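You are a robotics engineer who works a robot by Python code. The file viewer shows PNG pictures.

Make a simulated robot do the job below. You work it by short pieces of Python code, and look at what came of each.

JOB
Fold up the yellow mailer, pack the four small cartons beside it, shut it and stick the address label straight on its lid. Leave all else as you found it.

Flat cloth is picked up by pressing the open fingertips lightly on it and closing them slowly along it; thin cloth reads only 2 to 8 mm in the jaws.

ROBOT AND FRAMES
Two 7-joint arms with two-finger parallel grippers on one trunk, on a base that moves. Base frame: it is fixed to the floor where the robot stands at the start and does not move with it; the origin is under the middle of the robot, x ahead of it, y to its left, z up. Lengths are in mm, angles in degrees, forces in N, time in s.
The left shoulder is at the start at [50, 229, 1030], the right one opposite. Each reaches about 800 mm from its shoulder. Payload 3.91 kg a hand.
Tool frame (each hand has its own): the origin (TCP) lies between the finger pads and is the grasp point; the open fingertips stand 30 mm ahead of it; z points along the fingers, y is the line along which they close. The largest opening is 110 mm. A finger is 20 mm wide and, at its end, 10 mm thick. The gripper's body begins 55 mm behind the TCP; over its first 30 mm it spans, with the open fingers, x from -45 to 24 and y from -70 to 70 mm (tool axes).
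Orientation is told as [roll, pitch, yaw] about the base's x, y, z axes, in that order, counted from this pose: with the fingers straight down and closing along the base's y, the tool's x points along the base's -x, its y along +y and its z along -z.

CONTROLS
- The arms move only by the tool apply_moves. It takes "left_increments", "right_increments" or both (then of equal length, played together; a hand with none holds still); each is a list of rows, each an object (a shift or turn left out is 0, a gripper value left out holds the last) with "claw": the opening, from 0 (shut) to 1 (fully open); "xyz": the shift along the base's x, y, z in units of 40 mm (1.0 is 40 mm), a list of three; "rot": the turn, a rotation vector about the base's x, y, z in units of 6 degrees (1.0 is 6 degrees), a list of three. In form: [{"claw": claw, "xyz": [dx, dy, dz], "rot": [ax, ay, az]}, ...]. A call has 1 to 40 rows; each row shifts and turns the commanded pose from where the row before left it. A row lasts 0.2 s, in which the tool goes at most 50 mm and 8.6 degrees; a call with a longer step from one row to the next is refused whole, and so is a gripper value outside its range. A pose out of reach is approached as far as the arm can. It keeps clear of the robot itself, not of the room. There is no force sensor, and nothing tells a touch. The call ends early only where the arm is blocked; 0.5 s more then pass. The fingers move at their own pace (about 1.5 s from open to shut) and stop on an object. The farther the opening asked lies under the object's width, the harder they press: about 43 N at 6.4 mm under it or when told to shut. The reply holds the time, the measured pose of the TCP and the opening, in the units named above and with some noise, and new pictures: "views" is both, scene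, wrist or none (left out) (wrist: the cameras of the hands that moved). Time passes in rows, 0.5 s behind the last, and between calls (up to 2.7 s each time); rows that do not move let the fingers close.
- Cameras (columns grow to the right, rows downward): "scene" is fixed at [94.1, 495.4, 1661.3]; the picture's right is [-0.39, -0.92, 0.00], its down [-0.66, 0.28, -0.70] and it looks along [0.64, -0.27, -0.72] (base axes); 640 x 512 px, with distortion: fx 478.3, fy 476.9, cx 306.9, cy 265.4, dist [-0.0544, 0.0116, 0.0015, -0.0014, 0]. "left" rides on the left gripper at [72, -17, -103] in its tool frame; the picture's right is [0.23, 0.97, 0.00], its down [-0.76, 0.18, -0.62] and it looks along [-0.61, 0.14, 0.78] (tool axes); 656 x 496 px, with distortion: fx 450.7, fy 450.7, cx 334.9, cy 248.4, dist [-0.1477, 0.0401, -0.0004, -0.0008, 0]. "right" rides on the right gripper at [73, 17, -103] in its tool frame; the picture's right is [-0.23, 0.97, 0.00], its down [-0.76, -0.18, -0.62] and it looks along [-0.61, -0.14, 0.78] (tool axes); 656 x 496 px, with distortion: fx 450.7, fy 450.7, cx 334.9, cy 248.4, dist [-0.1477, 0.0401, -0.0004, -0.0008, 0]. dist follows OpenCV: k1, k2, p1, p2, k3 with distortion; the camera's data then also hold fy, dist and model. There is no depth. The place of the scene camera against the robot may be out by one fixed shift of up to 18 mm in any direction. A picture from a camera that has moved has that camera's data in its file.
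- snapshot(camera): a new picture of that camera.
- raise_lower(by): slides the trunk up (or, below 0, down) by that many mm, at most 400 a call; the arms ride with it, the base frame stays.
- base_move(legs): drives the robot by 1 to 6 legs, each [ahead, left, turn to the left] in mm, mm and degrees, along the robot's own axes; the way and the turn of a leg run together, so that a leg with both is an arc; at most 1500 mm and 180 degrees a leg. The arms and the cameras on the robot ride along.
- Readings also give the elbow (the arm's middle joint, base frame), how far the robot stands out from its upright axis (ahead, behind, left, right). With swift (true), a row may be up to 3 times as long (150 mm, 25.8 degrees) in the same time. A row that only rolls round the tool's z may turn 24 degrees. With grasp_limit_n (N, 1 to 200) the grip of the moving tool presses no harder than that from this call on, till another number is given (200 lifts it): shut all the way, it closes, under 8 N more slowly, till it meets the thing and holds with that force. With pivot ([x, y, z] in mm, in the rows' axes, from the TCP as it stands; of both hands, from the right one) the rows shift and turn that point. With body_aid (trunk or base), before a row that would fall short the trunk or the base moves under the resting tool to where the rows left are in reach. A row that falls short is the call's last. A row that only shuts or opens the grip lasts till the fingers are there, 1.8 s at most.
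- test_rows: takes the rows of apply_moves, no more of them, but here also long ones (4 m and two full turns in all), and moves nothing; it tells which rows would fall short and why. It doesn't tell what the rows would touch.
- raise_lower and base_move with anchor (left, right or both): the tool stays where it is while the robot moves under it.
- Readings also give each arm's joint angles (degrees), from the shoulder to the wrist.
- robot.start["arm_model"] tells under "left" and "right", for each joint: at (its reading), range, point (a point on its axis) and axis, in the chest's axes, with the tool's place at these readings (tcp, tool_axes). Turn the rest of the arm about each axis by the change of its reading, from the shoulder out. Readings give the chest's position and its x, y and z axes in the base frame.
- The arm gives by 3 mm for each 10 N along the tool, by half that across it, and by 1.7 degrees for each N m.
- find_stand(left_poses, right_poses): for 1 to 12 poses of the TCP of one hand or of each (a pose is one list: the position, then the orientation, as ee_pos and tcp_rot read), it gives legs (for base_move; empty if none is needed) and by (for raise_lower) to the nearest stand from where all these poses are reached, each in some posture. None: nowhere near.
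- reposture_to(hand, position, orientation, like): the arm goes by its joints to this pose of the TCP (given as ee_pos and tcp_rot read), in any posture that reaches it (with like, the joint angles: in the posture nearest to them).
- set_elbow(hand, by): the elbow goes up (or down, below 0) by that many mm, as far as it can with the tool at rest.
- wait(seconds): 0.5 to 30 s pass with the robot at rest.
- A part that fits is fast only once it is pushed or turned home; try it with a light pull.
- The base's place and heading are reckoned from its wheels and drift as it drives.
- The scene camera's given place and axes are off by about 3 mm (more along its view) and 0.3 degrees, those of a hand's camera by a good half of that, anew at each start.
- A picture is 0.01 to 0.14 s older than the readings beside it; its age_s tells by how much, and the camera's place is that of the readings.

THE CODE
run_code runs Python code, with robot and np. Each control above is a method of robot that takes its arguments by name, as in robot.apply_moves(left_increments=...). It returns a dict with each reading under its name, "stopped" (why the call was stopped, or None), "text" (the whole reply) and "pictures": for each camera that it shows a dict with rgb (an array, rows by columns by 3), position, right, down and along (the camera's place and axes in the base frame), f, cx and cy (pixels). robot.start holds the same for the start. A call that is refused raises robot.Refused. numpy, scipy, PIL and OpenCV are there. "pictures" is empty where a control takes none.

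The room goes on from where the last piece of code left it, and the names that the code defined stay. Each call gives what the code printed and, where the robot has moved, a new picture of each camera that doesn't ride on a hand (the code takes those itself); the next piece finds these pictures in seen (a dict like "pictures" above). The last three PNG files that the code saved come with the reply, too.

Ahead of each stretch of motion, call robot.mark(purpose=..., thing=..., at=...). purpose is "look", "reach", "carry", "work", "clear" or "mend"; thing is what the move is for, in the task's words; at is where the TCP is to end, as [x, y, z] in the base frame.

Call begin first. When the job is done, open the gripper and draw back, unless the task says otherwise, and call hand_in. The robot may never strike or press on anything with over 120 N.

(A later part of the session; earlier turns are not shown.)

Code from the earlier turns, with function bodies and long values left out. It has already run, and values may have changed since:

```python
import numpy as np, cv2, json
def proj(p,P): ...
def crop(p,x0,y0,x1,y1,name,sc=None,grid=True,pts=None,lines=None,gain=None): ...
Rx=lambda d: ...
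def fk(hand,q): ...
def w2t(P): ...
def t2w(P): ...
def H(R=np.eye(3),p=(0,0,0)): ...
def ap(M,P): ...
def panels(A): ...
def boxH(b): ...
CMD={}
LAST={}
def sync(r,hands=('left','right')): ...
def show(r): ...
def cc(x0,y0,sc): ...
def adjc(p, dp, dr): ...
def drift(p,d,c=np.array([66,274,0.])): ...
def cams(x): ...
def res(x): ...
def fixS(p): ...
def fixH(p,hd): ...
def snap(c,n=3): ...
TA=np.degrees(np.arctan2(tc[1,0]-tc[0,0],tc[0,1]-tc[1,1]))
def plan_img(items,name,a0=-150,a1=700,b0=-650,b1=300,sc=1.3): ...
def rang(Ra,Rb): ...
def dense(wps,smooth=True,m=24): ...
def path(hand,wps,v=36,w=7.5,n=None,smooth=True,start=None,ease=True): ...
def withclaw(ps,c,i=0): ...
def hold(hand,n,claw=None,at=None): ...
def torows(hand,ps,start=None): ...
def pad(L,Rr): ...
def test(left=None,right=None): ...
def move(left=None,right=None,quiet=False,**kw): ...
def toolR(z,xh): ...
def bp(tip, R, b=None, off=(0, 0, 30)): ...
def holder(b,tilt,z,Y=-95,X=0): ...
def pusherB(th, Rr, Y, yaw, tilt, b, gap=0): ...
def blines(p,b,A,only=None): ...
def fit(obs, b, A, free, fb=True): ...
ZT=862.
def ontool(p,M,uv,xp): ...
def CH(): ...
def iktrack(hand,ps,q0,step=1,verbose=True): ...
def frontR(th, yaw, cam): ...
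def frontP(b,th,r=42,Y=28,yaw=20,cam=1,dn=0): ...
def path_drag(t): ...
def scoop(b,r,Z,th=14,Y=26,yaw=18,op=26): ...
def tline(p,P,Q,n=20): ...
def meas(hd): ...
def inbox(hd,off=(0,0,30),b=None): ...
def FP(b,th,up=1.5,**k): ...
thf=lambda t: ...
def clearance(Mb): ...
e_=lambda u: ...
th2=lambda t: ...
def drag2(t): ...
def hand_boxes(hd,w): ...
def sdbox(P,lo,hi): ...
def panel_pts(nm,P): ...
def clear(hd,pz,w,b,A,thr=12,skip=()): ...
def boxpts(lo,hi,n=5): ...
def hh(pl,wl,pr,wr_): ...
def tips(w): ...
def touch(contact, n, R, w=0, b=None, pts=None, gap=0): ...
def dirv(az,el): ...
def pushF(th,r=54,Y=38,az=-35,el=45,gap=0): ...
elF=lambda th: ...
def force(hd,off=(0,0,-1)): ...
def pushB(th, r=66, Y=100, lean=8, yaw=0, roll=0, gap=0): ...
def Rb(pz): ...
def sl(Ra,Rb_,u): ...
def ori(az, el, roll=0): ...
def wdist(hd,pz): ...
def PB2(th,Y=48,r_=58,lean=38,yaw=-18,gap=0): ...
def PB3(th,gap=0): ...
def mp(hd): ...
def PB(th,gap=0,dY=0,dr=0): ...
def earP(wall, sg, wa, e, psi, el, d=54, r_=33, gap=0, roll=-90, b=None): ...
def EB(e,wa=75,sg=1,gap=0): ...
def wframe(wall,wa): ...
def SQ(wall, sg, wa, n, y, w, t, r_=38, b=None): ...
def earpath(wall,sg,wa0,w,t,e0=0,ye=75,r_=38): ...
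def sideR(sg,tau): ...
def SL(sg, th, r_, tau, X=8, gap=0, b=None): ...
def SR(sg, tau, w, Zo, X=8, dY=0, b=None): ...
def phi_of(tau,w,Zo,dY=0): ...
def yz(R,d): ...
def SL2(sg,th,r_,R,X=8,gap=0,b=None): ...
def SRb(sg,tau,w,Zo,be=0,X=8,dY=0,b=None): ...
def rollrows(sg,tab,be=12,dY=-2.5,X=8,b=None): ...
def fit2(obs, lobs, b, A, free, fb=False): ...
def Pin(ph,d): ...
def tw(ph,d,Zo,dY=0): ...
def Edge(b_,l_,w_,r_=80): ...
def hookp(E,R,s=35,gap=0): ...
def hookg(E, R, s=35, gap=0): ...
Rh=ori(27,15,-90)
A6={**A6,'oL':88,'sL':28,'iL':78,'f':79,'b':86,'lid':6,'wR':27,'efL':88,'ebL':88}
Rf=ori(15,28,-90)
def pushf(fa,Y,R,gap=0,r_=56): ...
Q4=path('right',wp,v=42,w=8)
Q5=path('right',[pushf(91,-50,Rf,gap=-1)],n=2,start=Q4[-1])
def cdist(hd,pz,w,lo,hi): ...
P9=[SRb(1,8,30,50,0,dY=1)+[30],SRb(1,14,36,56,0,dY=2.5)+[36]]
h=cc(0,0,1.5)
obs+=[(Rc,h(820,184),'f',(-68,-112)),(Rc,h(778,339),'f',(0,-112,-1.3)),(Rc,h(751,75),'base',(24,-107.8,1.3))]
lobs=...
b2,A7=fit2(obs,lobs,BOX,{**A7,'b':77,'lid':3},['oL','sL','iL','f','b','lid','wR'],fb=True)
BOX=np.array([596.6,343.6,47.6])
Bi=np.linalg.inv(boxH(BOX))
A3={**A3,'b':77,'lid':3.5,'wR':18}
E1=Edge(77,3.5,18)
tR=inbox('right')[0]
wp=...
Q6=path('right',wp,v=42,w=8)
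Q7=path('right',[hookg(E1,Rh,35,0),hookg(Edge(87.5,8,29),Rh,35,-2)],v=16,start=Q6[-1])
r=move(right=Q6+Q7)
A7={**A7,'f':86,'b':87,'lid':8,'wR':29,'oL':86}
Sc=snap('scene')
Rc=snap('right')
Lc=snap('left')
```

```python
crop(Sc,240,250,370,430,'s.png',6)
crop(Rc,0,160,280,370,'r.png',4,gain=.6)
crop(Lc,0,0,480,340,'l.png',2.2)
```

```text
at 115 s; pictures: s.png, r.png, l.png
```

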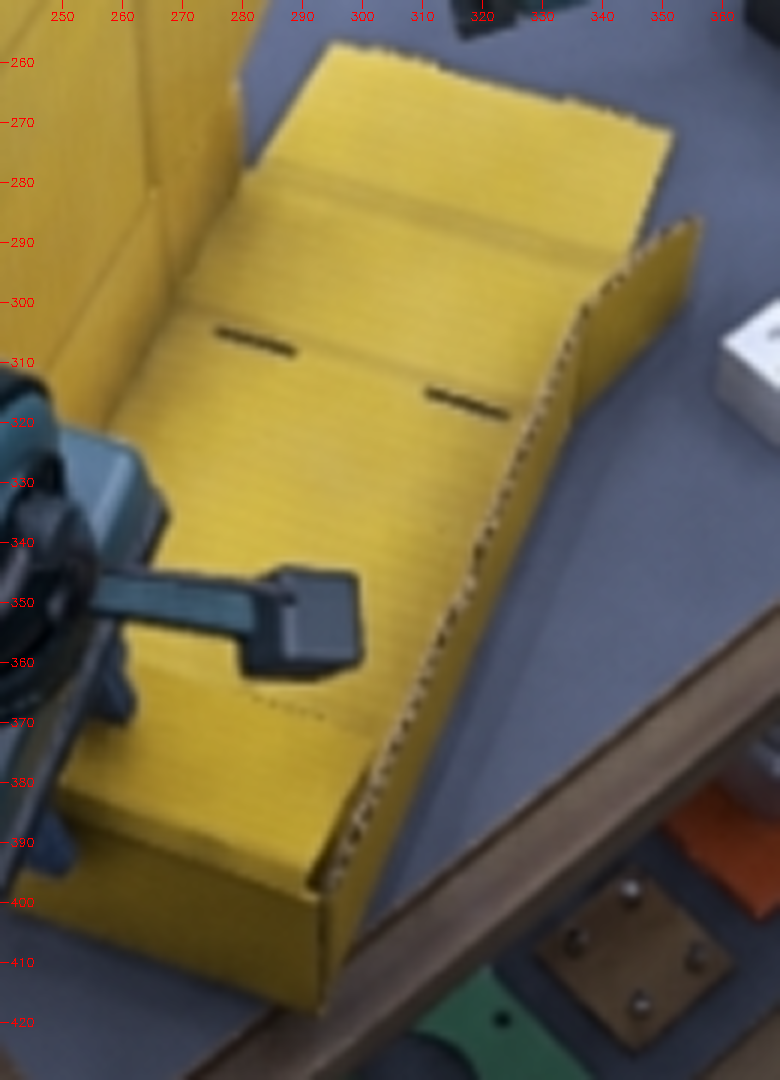

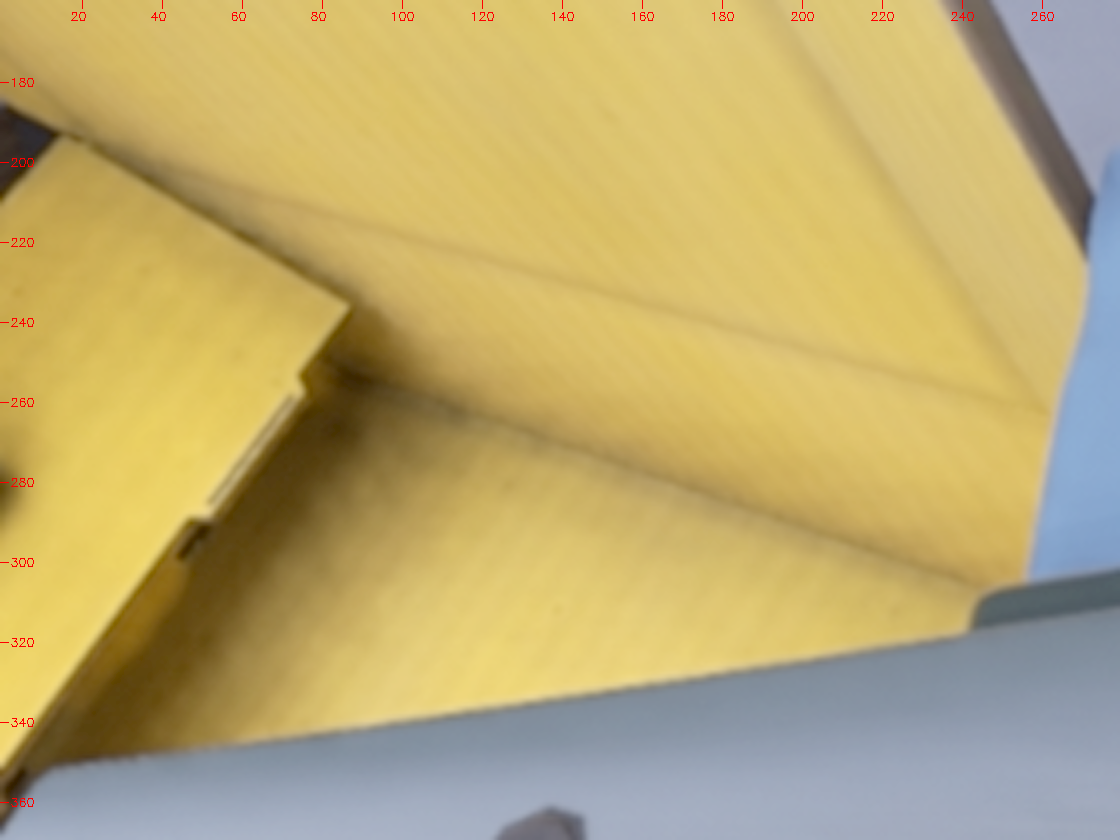

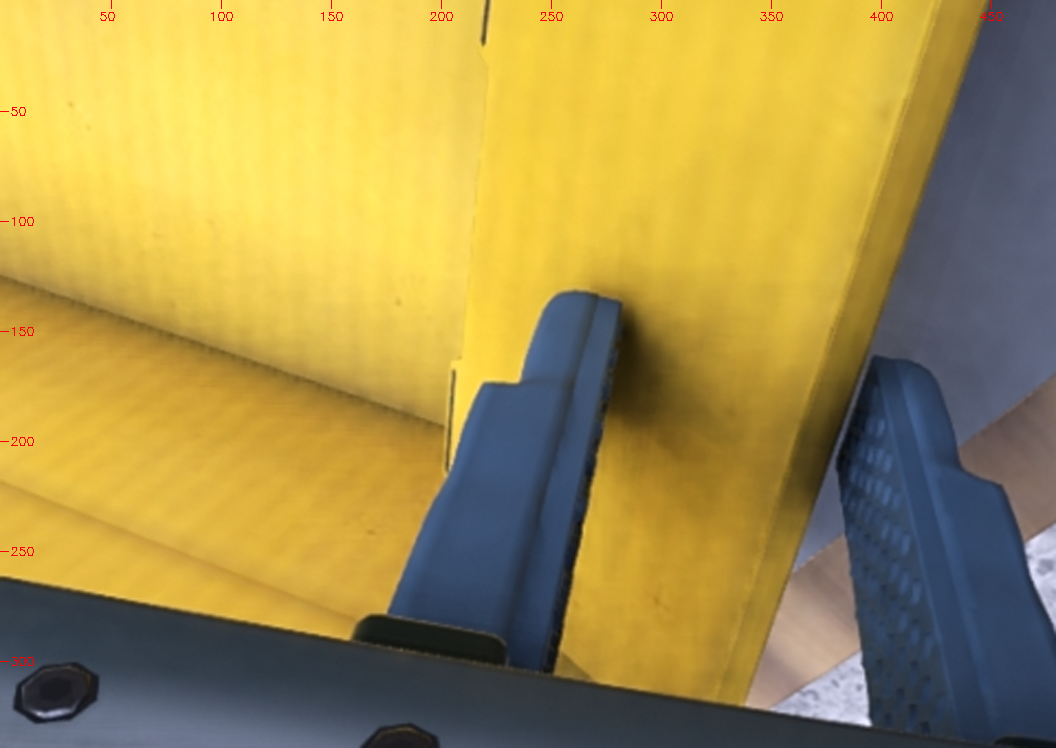

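```python
h=cc(240,250,6)
obs=[(Sc,h(256,341),'base',(39.5,-107.8,1.3)),(Sc,h(467,404),'base',(-39.5,-107.8,1.3)),(Sc,h(331,42),'iR',(69,-66)),(Sc,h(673,131),'iR',(-69,-66)),(Sc,h(322,1015),'oL',(-75,0)),(Sc,h(322,897),'oL',(-75,68,-1.3)),(Sc,h(585,308),'f',(-68,-112)),(Sc,h(157,190),'b',(69,-112))]
h=cc(0,160,4)
obs+=[(Rc,h(350,307),'iL',(69,66,-1.3)),(Rc,h(68,138),'iL',(71,0,-1.3)),(Rc,h(183,556),'base',(24,107.8,1.3))]
lobs=[(Rc,h(970,585),'base',(73.2,0,1.3),(73.2,1,1.3)),(Rc,h(450,405),'base',(73.2,0,1.3),(73.2,1,1.3)),(Rc,h(1000,402),'b',(69,0,1.3),(69,1,1.3)),(Rc,h(350,228),'b',(69,0,1.3),(69,1,1.3))]
h=cc(0,0,2.2)
lobs+=[(Lc,h(988,0),'oL',(0,68,-1.3),(1,68,-1.3)),(Lc,h(748,703),'oL',(0,68,-1.3),(1,68,-1.3)),(Lc,h(487,80),'iL',(0,66,-1.3),(1,66,-1.3)),(Lc,h(463,350),'iL',(0,66,-1.3),(1,66,-1.3)),(Lc,h(940,0),'iL',(0,0,-1.3),(1,0,-1.3)),(Lc,h(718,690),'iL',(0,0,-1.3),(1,0,-1.3)),(Lc,h(5,482),'b',(69,0,1.3),(69,1,1.3)),(Lc,h(340,610),'b',(69,0,1.3),(69,1,1.3)),(Lc,h(5,277),'base',(73.2,0,1.3),(73.2,1,1.3)),(Lc,h(440,426),'base',(73.2,0,1.3),(73.2,1,1.3))]
b2,A8=fit2(obs,lobs,BOX,{**A7},['oL','sL','iL','f','b'],fb=True)
print(inbox('left',(0,-18,30),b2)[0],inbox('left',(0,18,30),b2)[0])
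```

```text
box [590.  346.1  46.8] {'oL': 90.9, 'sL': 27.8, 'iL': 85.0, 'f': 84.6, 'b': 90.4} res [-1.6  0.7 -1.5  0.6 -1.2  0.9 -1.4  1.1 -1.2 -0.9 -2.2 -0.   0.  -0.1 -1.3 -1.3 -0.7 -0.6 -1.   1.3  0.7  3.2  1.3  1.6  3.2  1.   0.8 -1.3  0.5 -0.1 -0.4
 -0.4 -1.7 -2.7 -1.9 -1.7]
[ 6.49 78.13 61.85] [  6.5  113.06  53.14]
at 115 s; pictures: none, as the robot has not moved
```

```python
Mh=meas('left'); w=LAST['left_width']; L=[]
for sg in (1,-1):
    P=ap(Mh,[(x,sg*w/2,z) for x,z in [(10,-20),(10,30),(-10,30),(-10,-20)]]); uv=proj(Lc,P); L+=[(uv[i],uv[i+1]) for i in range(3)]
L+=blines(Lc,b2,A8,only=['oL','iL'])
crop(Lc,200,100,480,330,'l.png',4,lines=L)
```

```text
at 115 s; pictures: l.png
```

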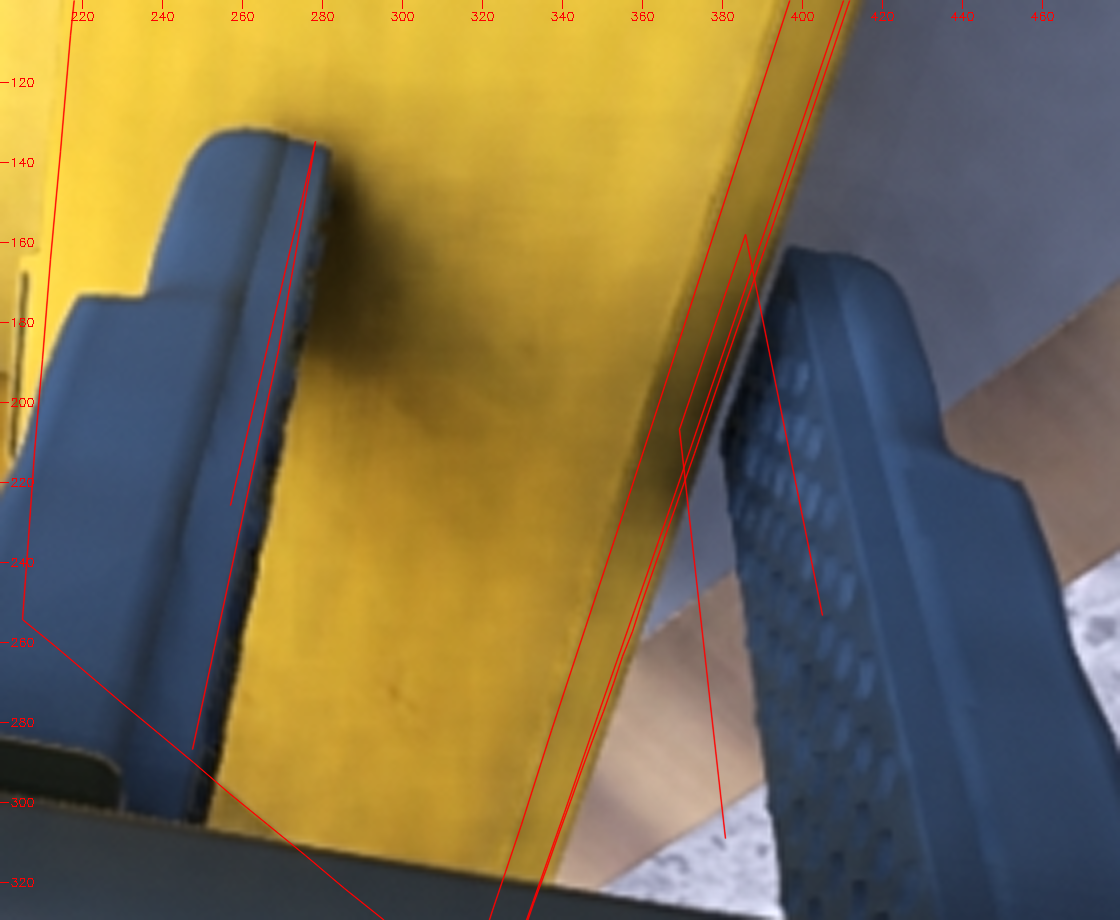

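```python
BOX=b2.copy(); Bi=np.linalg.inv(boxH(BOX))
Pa=[SRb(1,10,33,47.5,0,X=6.5,dY=-1.4)+[33],SRb(1,7,28,40,0,X=6.5,dY=-1.9)+[28]]
Qa=[[CMD['right'][0]+boxH(BOX)[:3,:3]@[3,0,0],CMD['right'][1],None]]
robot.mark(purpose='work',thing='left inner wall of the mailer',at=[float(v) for v in SRb(1,0,9,30)[0]])
r=move(left=Pa,right=Qa)
print(force('left'),inbox('left',(0,-r['left_width']/2+1.3,30))[0],inbox('left',(0,r['left_width']/2+3.6,30))[0])
A8={**A8,'oL':89,'sL':52,'iL':93}
Sc=snap('scene'); Rc=snap('right'); Lc=snap('left')
crop(Sc,240,330,330,430,'s.png',9,lines=blines(Sc,BOX,A8,only=['oL','iL','f']))
crop(Rc,0,160,160,370,'r.png',5,gain=.6)
crop(Lc,0,0,656,496,'l.png',1.5,lines=blines(Lc,BOX,A8,only=['oL','iL','b','base']))
```

```text
t 116.0 stopped None
left [519.3 422.7 934. ] [-6.9  0.  46.9] w 26.4 err [1.15 0.3  0.52] [0.07 0.07 0.07] q [ 119.   12. -113.   85.  -60.   72.  -87.] elb [ 284.  637. 1173.]
right [ 757.4  272.1 1006.1] [  -0.8   75.1 -106.2] w 0.1 err [ 1.38  1.28 -0.75] [ 0.15  0.17 -0.03] q [ 98.  50. -99.  69. -17.  39. -72.] elb [ 458.  -72. 1060.]
[ 6.71 -4.81  5.38] [ 7.52 88.61 43.65] [  7.49 117.1   40.2 ]
at 116 s; pictures: scene, s.png, r.png, l.png
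```

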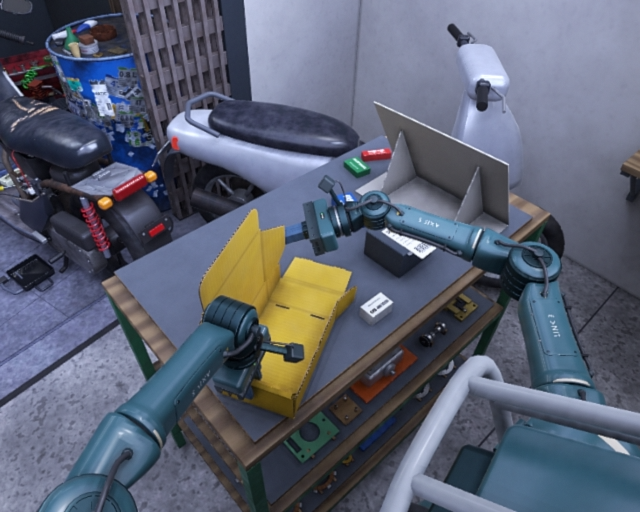

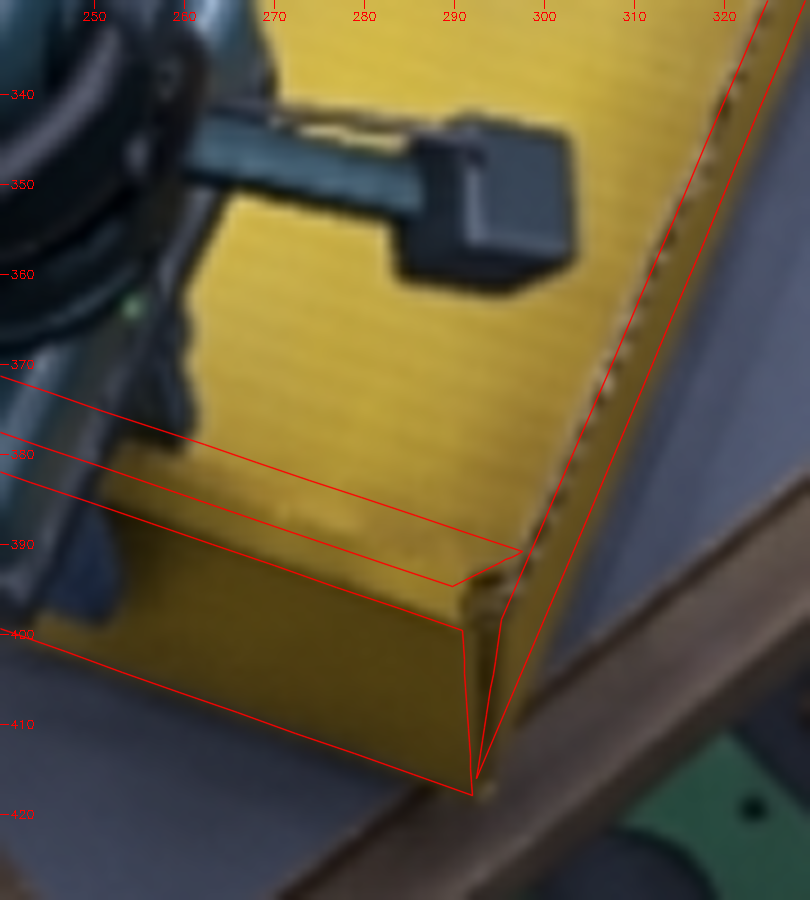

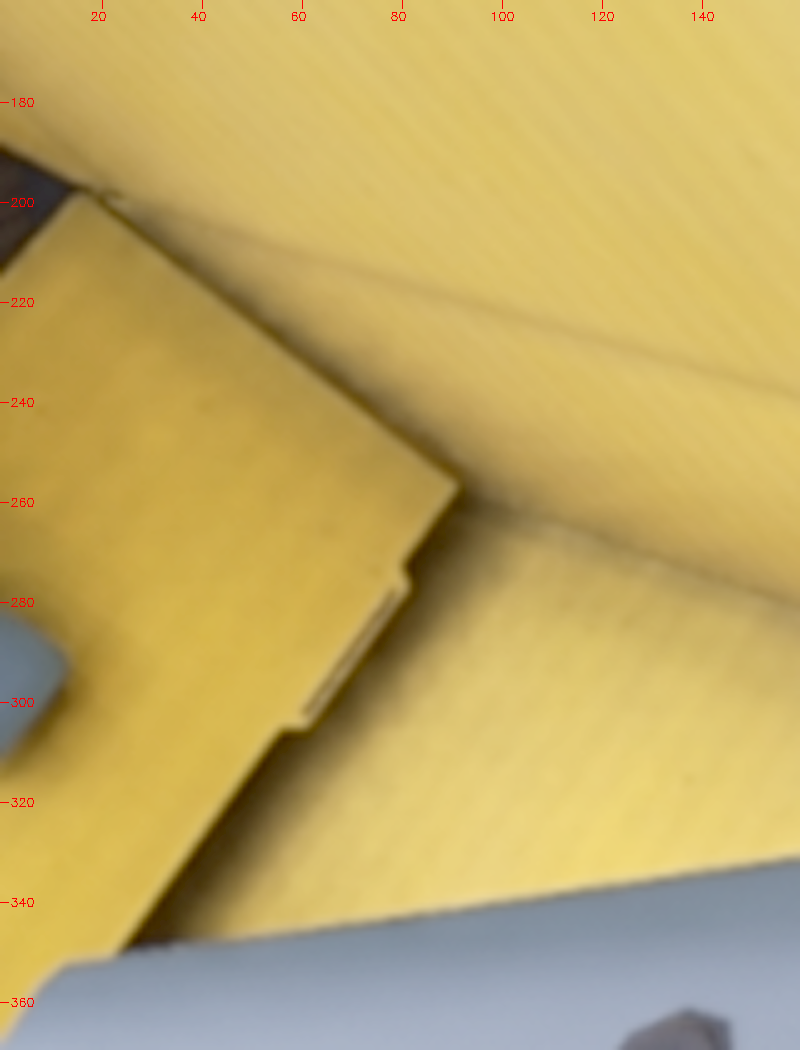

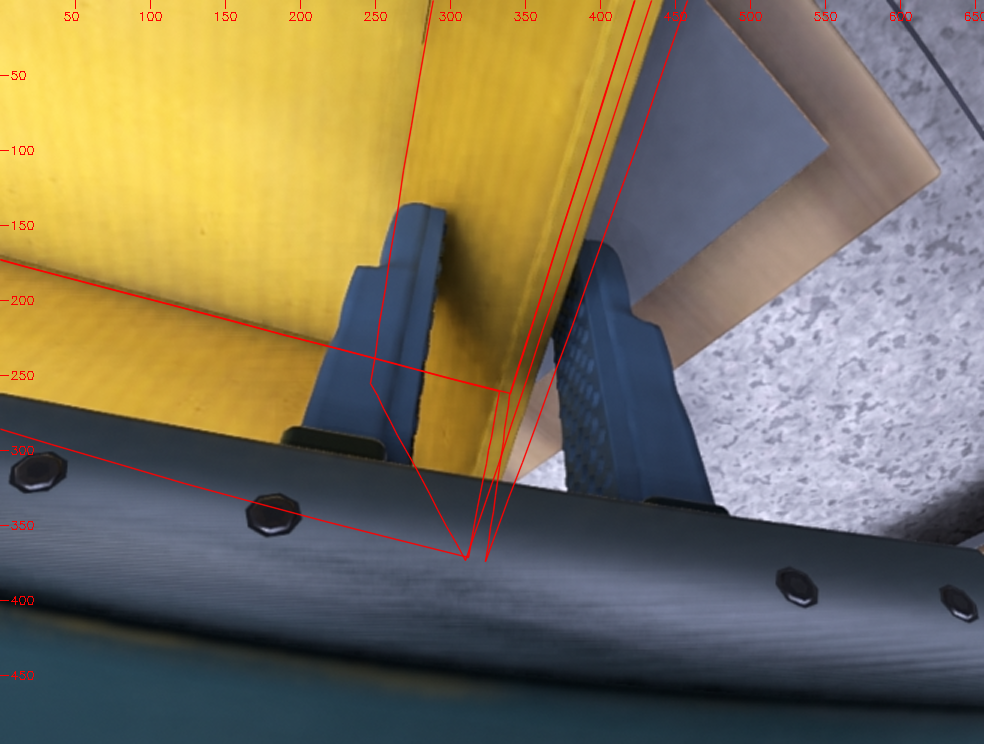

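```python
Pa=[SRb(1,4,20,35,0,X=6.5,dY=-1.5)+[20],SRb(1,1,14,31,0,X=6.5,dY=-2)+[14]]
r=move(left=Pa)
print(force('left'),inbox('left',(0,-r['left_width']/2+1.3,30))[0],inbox('left',(0,r['left_width']/2+3.6,30))[0])
A8={**A8,'oL':90,'sL':75,'iL':96}
Sc=snap('scene'); Rc=snap('right'); Lc=snap('left')
crop(Sc,240,330,330,430,'s.png',9)
crop(Rc,0,160,160,370,'r.png',5,gain=.6)
crop(Lc,0,0,656,496,'l.png',1.5,lines=blines(Lc,BOX,A8,only=['oL','iL','b','base']))
```

```text
t 116.8 stopped None
left [515.  425.4 923. ] [-1.1  0.1 47. ] w 13.2 err [-0.48  0.49 -0.12] [-0.14 -0.    0.17] q [ 118.    9. -114.   82.  -59.   76.  -88.] elb [ 292.  624. 1168.]
right [ 757.2  272.4 1006.2] [  -0.8   75.1 -106.2] w 0.1 err [ 1.18  1.58 -0.65] [ 0.15  0.17 -0.03] q [ 98.  50. -99.  69. -17.  39. -72.] elb [ 458.  -72. 1060.]
[0.22 4.52 2.9 ] [  6.5  103.14  31.11] [  6.45 118.63  30.81]
at 117 s; pictures: scene, s.png, r.png, l.png
```

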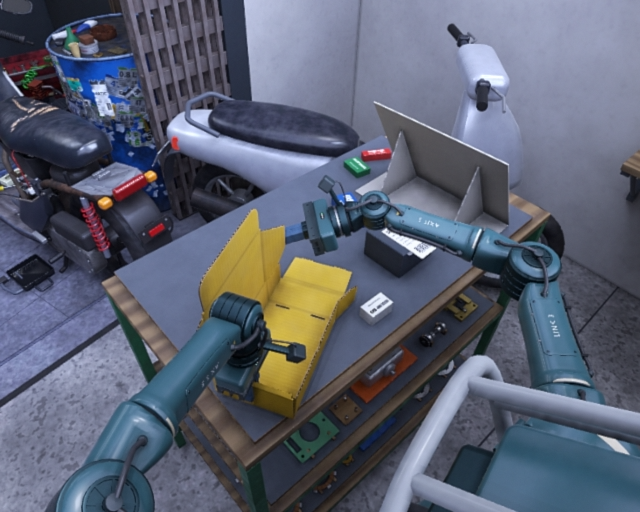

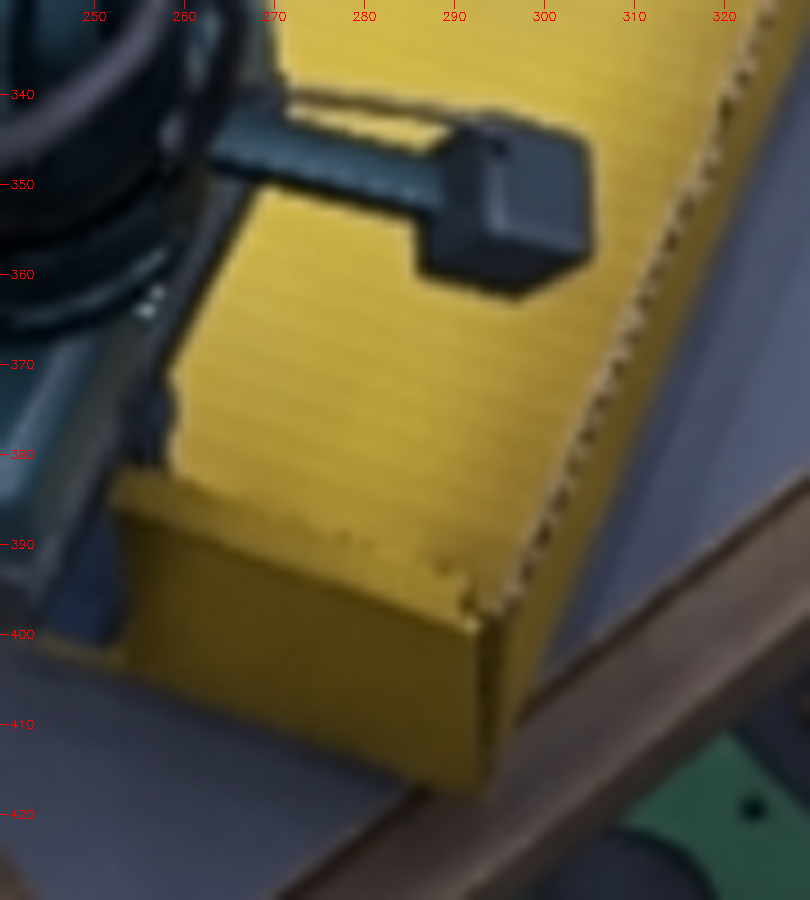

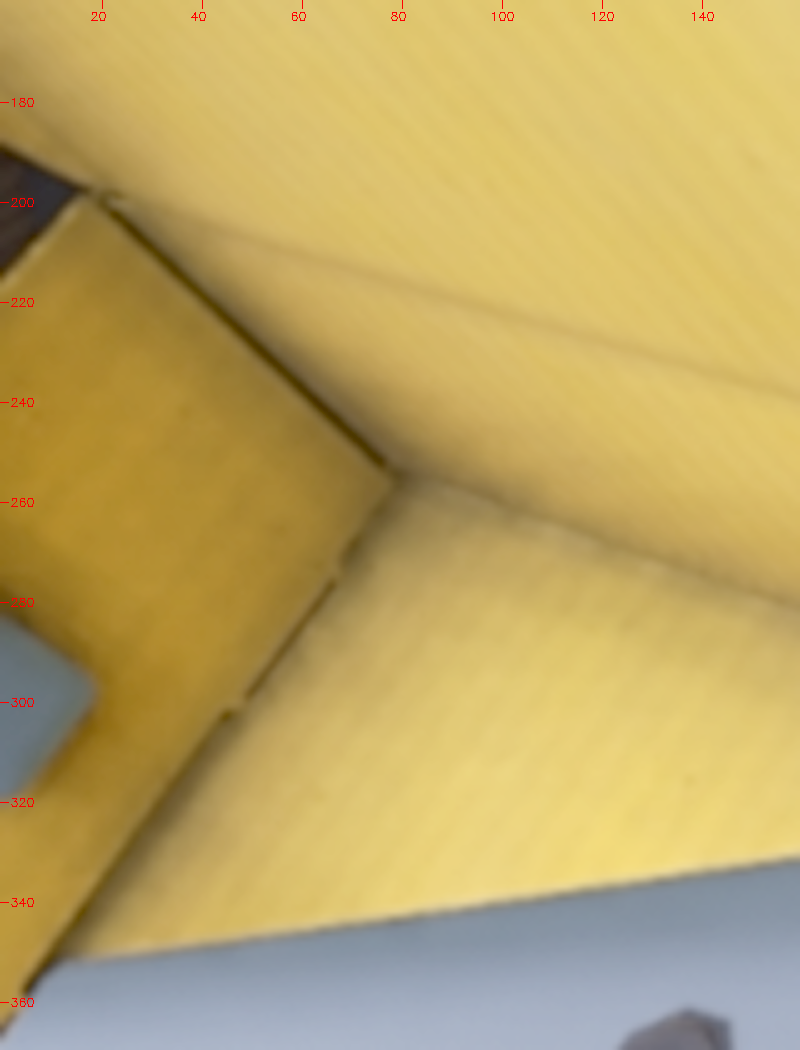

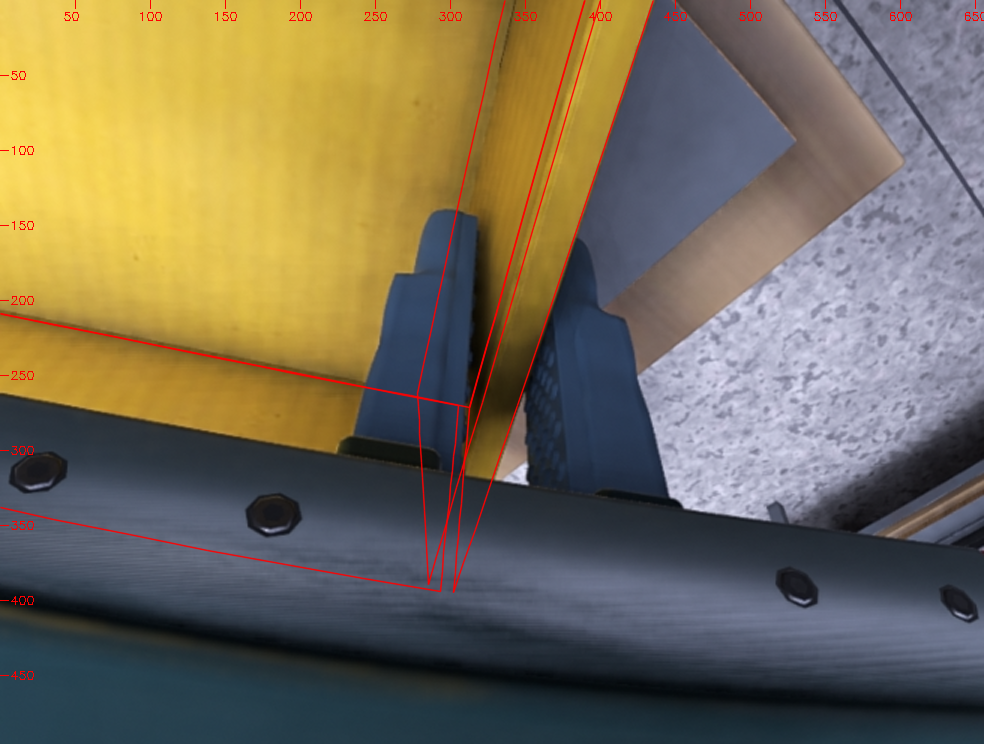

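```python
def pinchL(Z,Y=109.3,X=6.5,b=None): return bp([X,Y,Z],sideR(1,0),b)
print(inbox('left')[0])
Pa=[pinchL(30)+[0],pinchL(28.5)+[None],pinchL(25)+[None]]
r=move(left=Pa)
print(r['text'][:200])
print(force('left'),inbox('left')[0])
A8={**A8,'oL':90,'sL':90,'iL':90}
Sc=snap('scene'); Rc=snap('right'); Lc=snap('left')
crop(Sc,240,330,330,430,'s.png',9)
crop(Rc,0,160,160,370,'r.png',5,gain=.6)
crop(Lc,200,0,480,340,'l.png',3,gain=.7)
```

```text
[  6.48 108.43  31.01]
t 117.6 stopped None
left [515.3 426.4 922.9] [-0.2  0.  47. ] w 8.1 err [0.53 0.83 5.9 ] [-0.14 -0.15  0.17] q [ 118.    8. -114.   81.  -59.   77.  -88.] elb [ 294.  623. 1168.]
right [ 756.   271.4 1007.1] [  -0.5   75.2 -106.1] w 0.1 err [-0.02  0.58  0.25] [ 0.23  0.07 -0.22] q [ 98.  50. -99.  69. -17.  39. -72.] elb [ 458.  -72. 1060.]
t: 117.6
left_ee_pos: [515.3, 426.4, 922.9]
left_tcp_rot: [-0.2, 0.0, 47.0]
left_width: 8.1
left_joint angles: [118.0, 8.3, -114.0, 81.2, -58.8, 76.9, -88.2]
left_elbow: [293.5, 622.7, 1167.8]
right_e
[ 6.45  1.17 22.98] [  7.47 109.37  30.9 ]
at 118 s; pictures: scene, s.png, r.png, l.png
```

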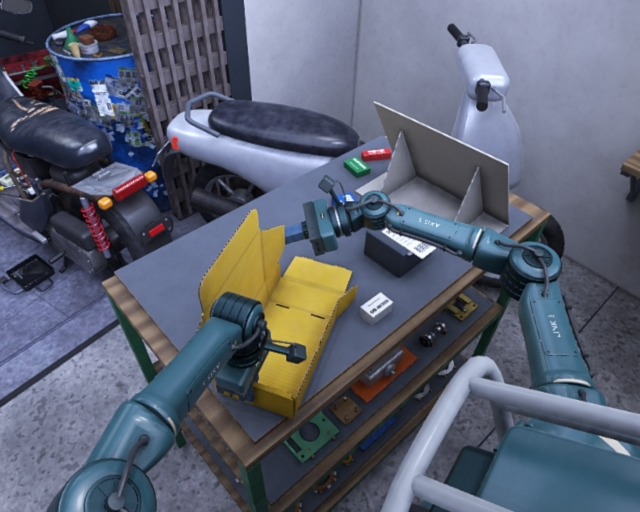

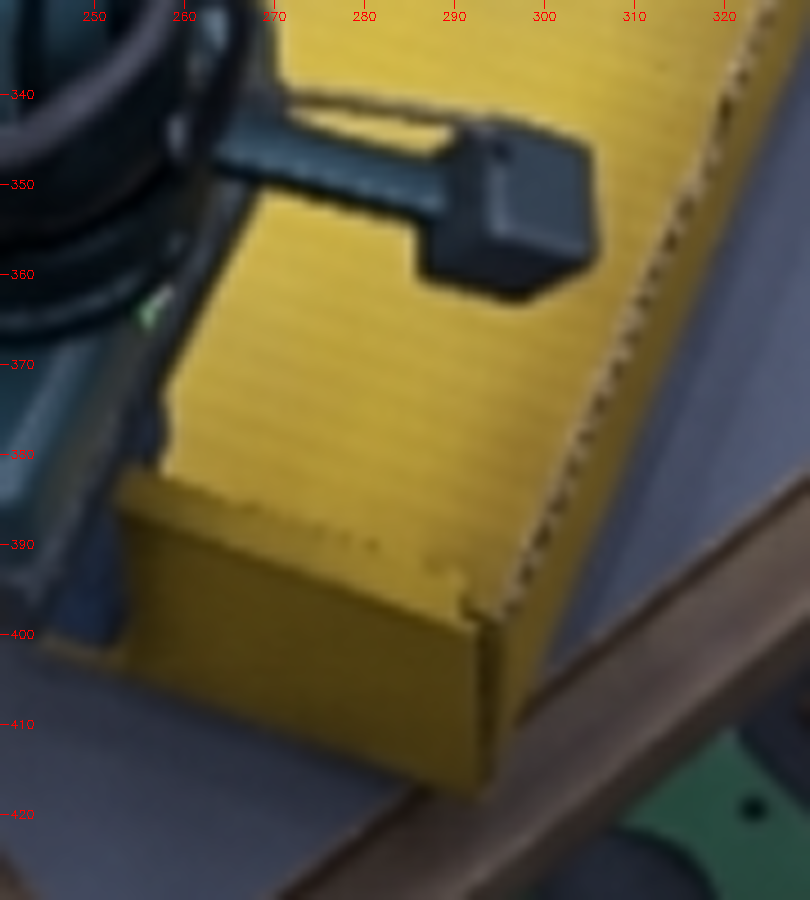

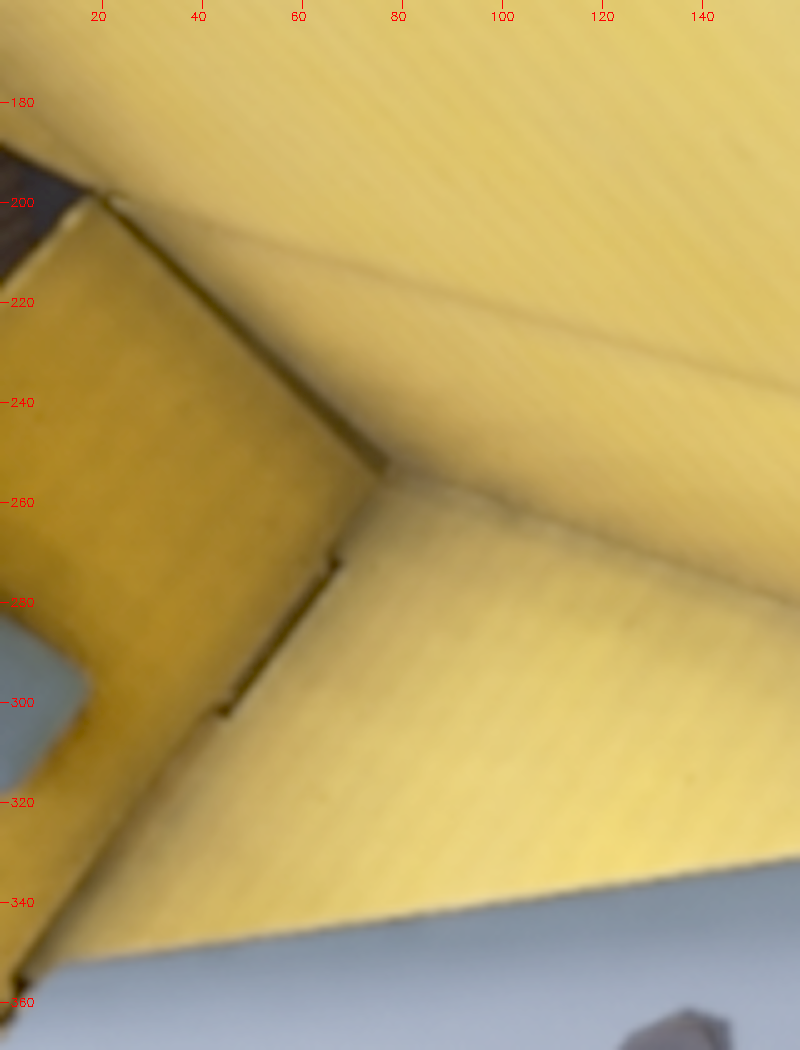

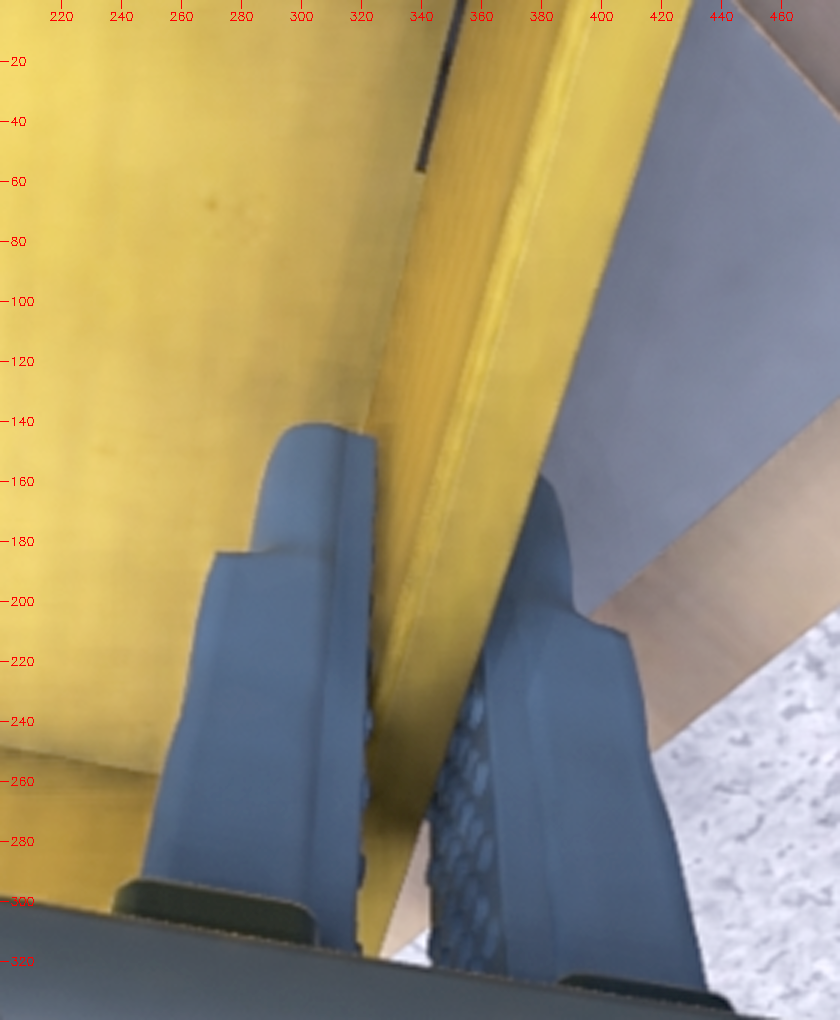

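```python
print(LAST['text']); print([k for k in LAST])
Lc=snap('left',5); Rc=snap('right',5)
crop(Lc,300,0,440,140,'l.png',7,gain=.7)
crop(Rc,0,240,110,380,'r.png',8,gain=.6,lines=None)
crop(Rc,0,160,160,380,'r2.png',5,gain=.6,lines=blines(Rc,BOX,{**A8,'b':89},only=['iL','b','base']))
```

```text
t: 117.6
left_ee_pos: [515.3, 426.4, 922.9]
left_tcp_rot: [-0.2, 0.0, 47.0]
left_width: 8.1
left_joint angles: [118.0, 8.3, -114.0, 81.2, -58.8, 76.9, -88.2]
left_elbow: [293.5, 622.7, 1167.8]
right_ee_pos: [756.0, 271.4, 1007.1]
right_tcp_rot: [-0.5, 75.2, -106.1]
right_width: 0.1
right_joint angles: [98.1, 50.0, -99.0, 69.3, -17.1, 39.4, -72.2]
right_elbow: [457.5, -71.7, 1060.3]
left joints allow a turn about the tool's z of: [90.0, -280.0]
trunk travel left (down, up): [-250.0, 253.0]
robot x, y, heading: [66.0, 274.7, 18.5]
stands out: [680.0, 295.0, 324.0, 516.0]
chest position: [63.2, 276.4, 1029.8]
chest axes: [[0.9488, 0.316, 0.0011], [-0.316, 0.9488, -0.0002], [-0.0011, -0.0001, 1.0]]
['stopped', 'text', 't', 'left_ee_pos', 'left_tcp_rot', 'left_width', 'left_joint angles', 'left_elbow', 'right_ee_pos', 'right_tcp_rot', 'right_width', 'right_joint angles', 'right_elbow', "left joints allow a turn about the tool's z of", 'trunk travel left (down, up)', 'robot x, y, heading', 'stands out', 'chest position', 'chest axes', 'pictures']
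at 118 s; pictures: l.png, r.png, r2.png
```

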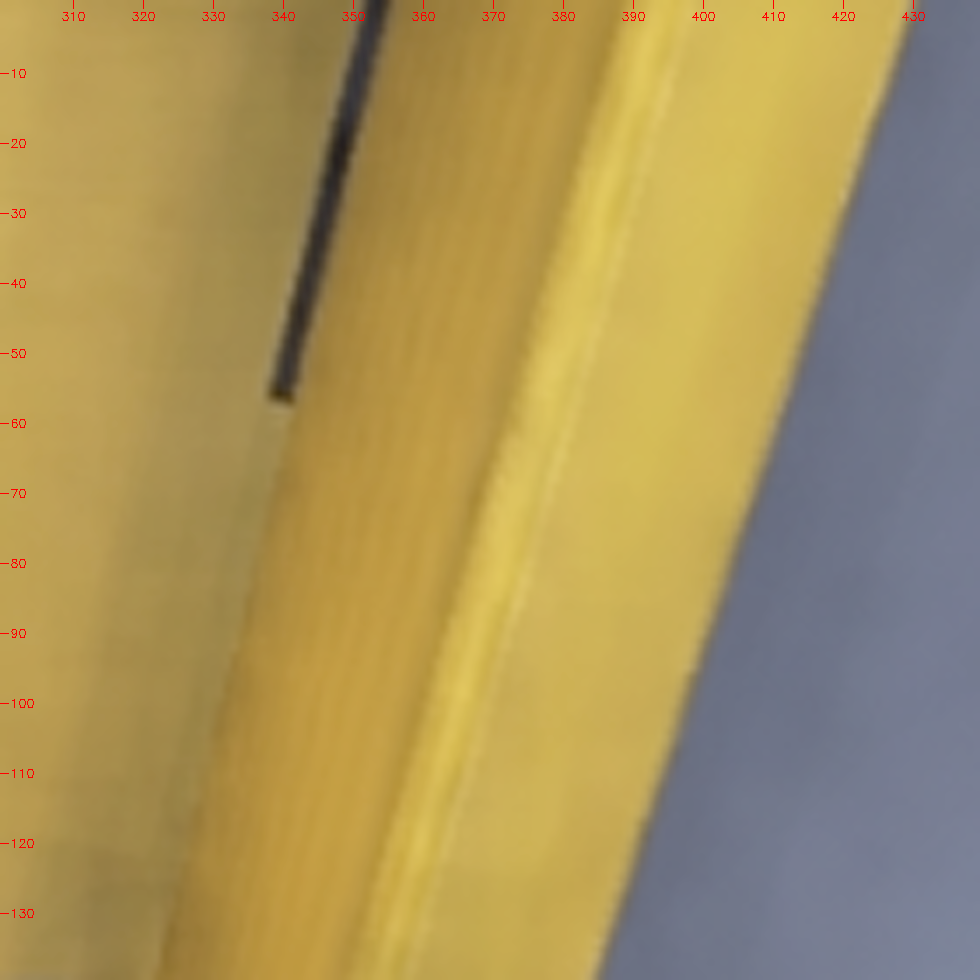

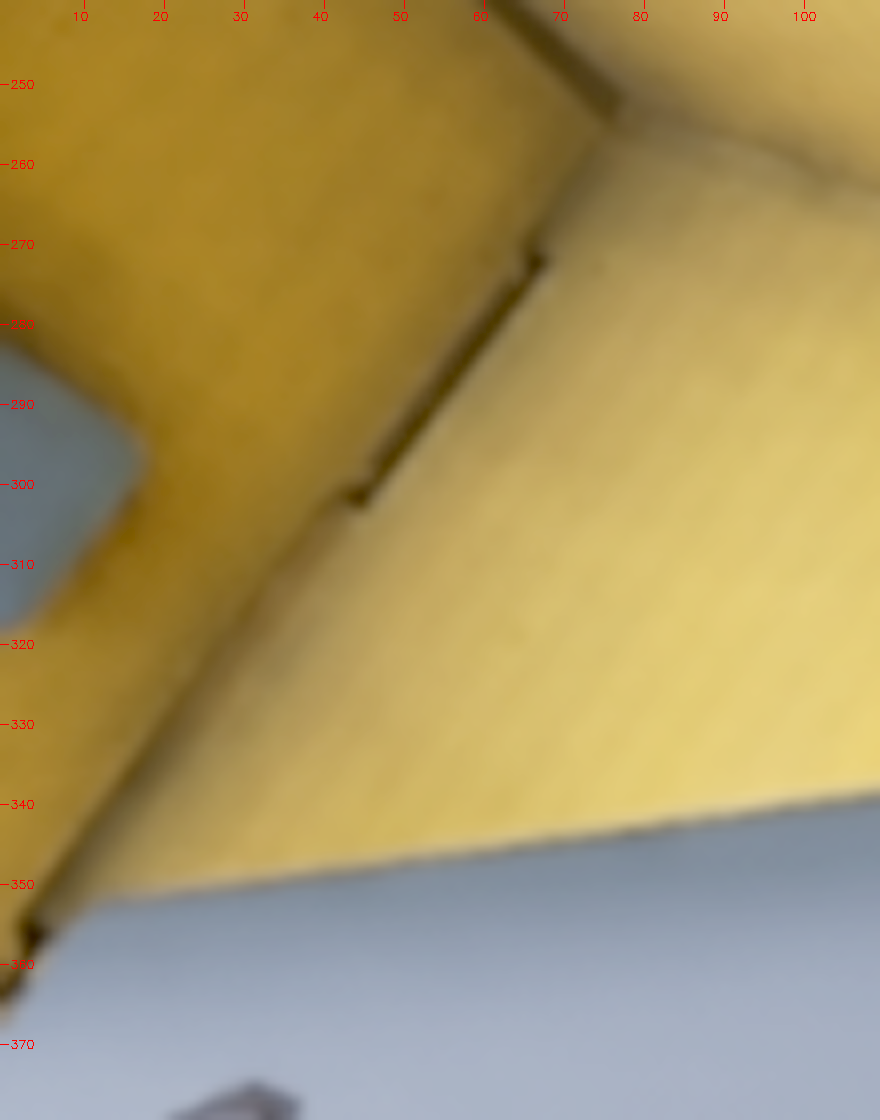

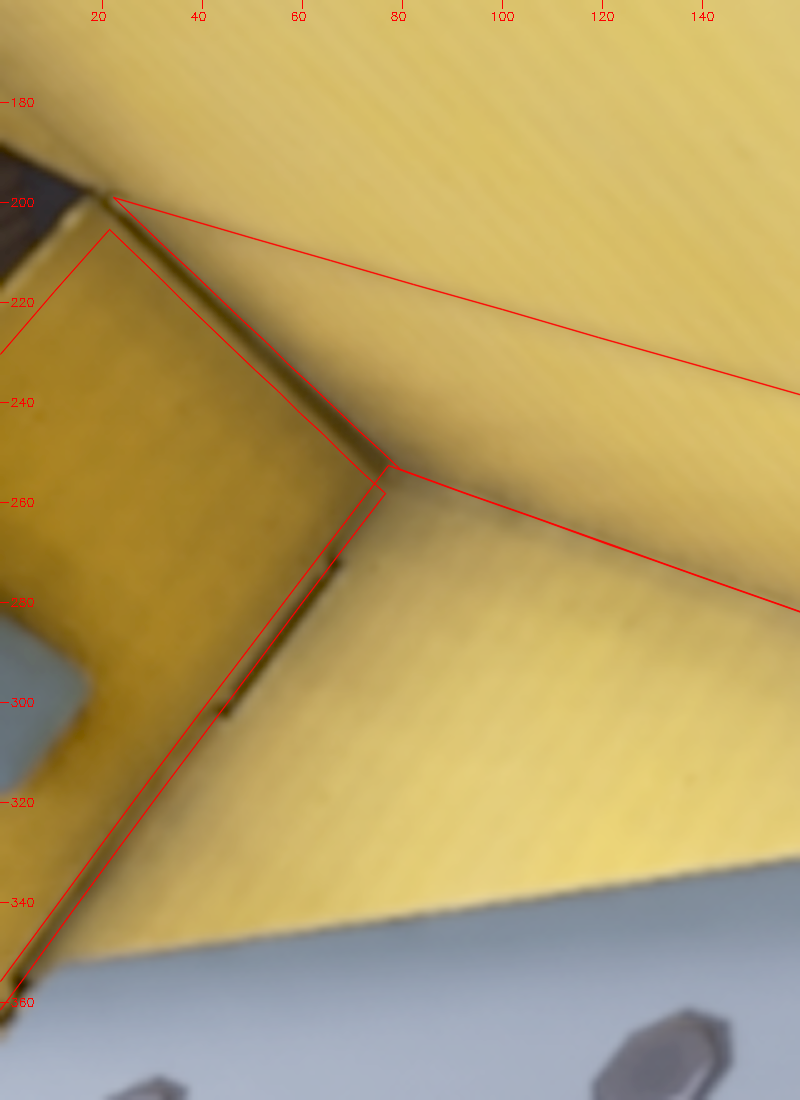

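```python
_boxH=boxH
def boxH(b):
    b=np.asarray(b,float)
    if b.shape==(4,4): return b
    M=_boxH(b[:3])
    if len(b)>3:  # tilt about the left bottom edge (right side up), and lift
        M=H(p=(0,0,b[4] if len(b)>4 else 0))@M@H(Rx(-b[3]),(0,116.8,0))@H(p=(0,-116.8,0))
    return M
def tb(a,b_,yaw,*rest): return np.r_[t2w([a,b_,0])[:2],yaw+TA,rest]
B0=BOX.copy(); print(w2t([B0[0],B0[1],ZT]),B0[2]-TA)
gL=np.linalg.inv(boxH(B0))@H(CMD['left'][1],CMD['left'][0]+[0,0,5.9])   # left hand in the box frame, unloaded
def Lp(b,press=0): M=boxH(b)@gL; return [M[:3,3]-[0,0,press],M[:3,:3]]
B1=tb(102,-135,-8,10,0)
AL=dict(f=86,b=86,lid=3,oL=90,sL=90,iL=90,efL=90,ebL=90,efR=-20,ebR=0,wR=18)
print(wdist('left',Lp(B1)))
def eb(n,y,w,t=22,r_=36,b=None): return SQ('b',-1,87,n,y,w,t,r_,b=b)
def ef(n,y,w,t=35,r_=36,b=None): return SQ('f',-1,87,n,y,w,t,r_,b=b)
def objd(hd,pz,w):
    return [(nm,)+cdist(hd,pz,w,lo,hi) for nm,lo,hi in [('white',(35,-392,0),(77,-326,28)),('disp',(60,-588,0),(202,-465,78)),('stand',(20,-835,0),(385,-700,200))] if cdist(hd,pz,w,lo,hi)[0]<30]
for nm,f_,L_ in [('b',eb,[(-22,200),(-12,165),(20,158),(38,135),(38,115),(38,98),(37,78)]),('f',ef,[(-40,200),(-35,160),(-5,162),(20,158),(38,135),(38,115),(37,78)])]:
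    for n,y in L_:
        pz=f_(n,y,56,b=B1); print(nm,n,y,round(wdist('right',pz)),[c for c in clear('right',pz,56,B1,AL,thr=12) if c[2] not in('ebR','efR')],objd('right',pz,56),hh(Lp(B1),8,pz,56)[0])
```

```text
[ 110.69 -141.7     0.  ] 28.197397700194983
525.8255296840423
b -22 200 600 [] [] 257.5
b -12 165 580 [] [] 222.8
b 20 158 548 [] [] 214.0
b 38 135 525 [] [] 191.9
b 38 115 521 [] [] 173.2
b 38 98 518 [] [] 157.6
b 37 78 516 [(7.4, 'cam', 'wR'), (8.9, 'body', 'wR')] [] 139.8
f -40 200 334 [] [] 268.5
f -35 160 322 [] [] 231.0
f -5 162 350 [] [] 223.1
f 20 158 372 [] [] 214.2
f 38 135 383 [] [] 190.6
f 38 115 379 [] [] 172.0
f 37 78 372 [] [] 139.0
at 118 s; pictures: none, as the robot has not moved
```

```python
B1=tb(96,-135,-10,10,0)
Bs0=np.r_[B0,0,0]
seq=[]
for u,tl,lf in [(0,2,1),(0,6,3),(.06,9.5,4),(.2,10,4),(.37,10,4),(.54,10,4),(.71,10,4),(.87,10,3.5),(.97,10,2),(1,10,0)]:
    bb=Bs0+(B1-Bs0)*u; bb[3]=tl; bb[4]=lf; seq.append(bb)
PL=[Lp(bb)+[None] for bb in seq]+[Lp(B1,6)+[None]]
seq.append(B1)
tR=inbox('right')[0]; Rr0=CMD['right'][1]
pA=eb(-24,200,56,b=B1)
w1=[CMD['right'][0]+boxH(B0)[:3,:3]@[8,-26,8],Rr0]
w2=[(w1[0]+pA[0])/2+boxH(B0)[:3,:3]@[0,-30,22],sl(Rr0,pA[1],.45)]
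QR=path('right',[w1,w2,pA],n=11)
for i,(bb,pz) in enumerate(zip(seq,QR)):
    print(i,w2t(pz[0]+30*pz[1][:,2]).round(),round(wdist('right',pz)),clear('right',pz,0 if i<5 else 56,bb,AL,thr=15),clear('right',pz,0 if i<5 else 56,seq[max(0,i-1)],AL,thr=8),objd('right',pz,56))
o=iktrack('right',QR,LAST['right_joint angles'],step=3); o=iktrack('left',PL,LAST['left_joint angles'],step=3)
test(left=PL,right=QR)
```

```text
0 [ 268. -247.  140.] 535 [(7.3, 'fin-', 'wR'), (10.7, 'tip-', 'wR')] [(7.3, 'fin-', 'wR')] []
1 [ 280. -261.  145.] 550 [] [] []
2 [ 272. -277.  144.] 560 [] [] []
3 [ 265. -294.  143.] 568 [] [] []
4 [ 257. -312.  141.] 577 [] [] []
5 [ 250. -328.  139.] 588 [] [] []
6 [ 240. -337.  134.] 596 [] [] []
7 [ 227. -343.  123.] 597 [] [] []
8 [ 211. -345.  109.] 593 [] [] []
9 [ 196. -345.   95.] 588 [] [] [('disp', 29.9, 'body')]
10 [ 190. -344.   89.] 585 [] [] [('disp', 25.9, 'body')]
0 [ 98.  49. -99.  65. -17.  42. -73.] 0.0 elb [ 268. -448.   28.]
3 [ 99.  46. -99.  51. -17.  60. -76.] 0.0 elb [ 277. -438.   32.]
6 [  99.   42. -100.   34.  -19.   81.  -81.] 0.0 elb [ 292. -420.   37.]
9 [  99.   45. -103.   39.  -22.   88.  -84.] 0.0 elb [ 280. -435.   33.]
10 [  99.   46. -103.   41.  -23.   88.  -85.] 0.0 elb [ 277. -438.   32.]
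0 [ 118.   10. -114.   83.  -59.   75.  -88.] 0.0 elb [325. 263. 140.]
3 [ 117.   17. -112.   88.  -62.   69.  -96.] 0.0 elb [322. 303. 132.]
6 [ 112.   16. -108.   77.  -61.   75. -123.] 0.0 elb [333. 296. 108.]
9 [ 109.   13. -107.   69.  -61.   79. -139.] 0.0 elb [341. 281.  95.]
10 [ 109.   13. -107.   69.  -61.   79. -138.] 0.0 elb [342. 282.  92.]
11 rows: every row is in reach
at 118 s; pictures: scene
```

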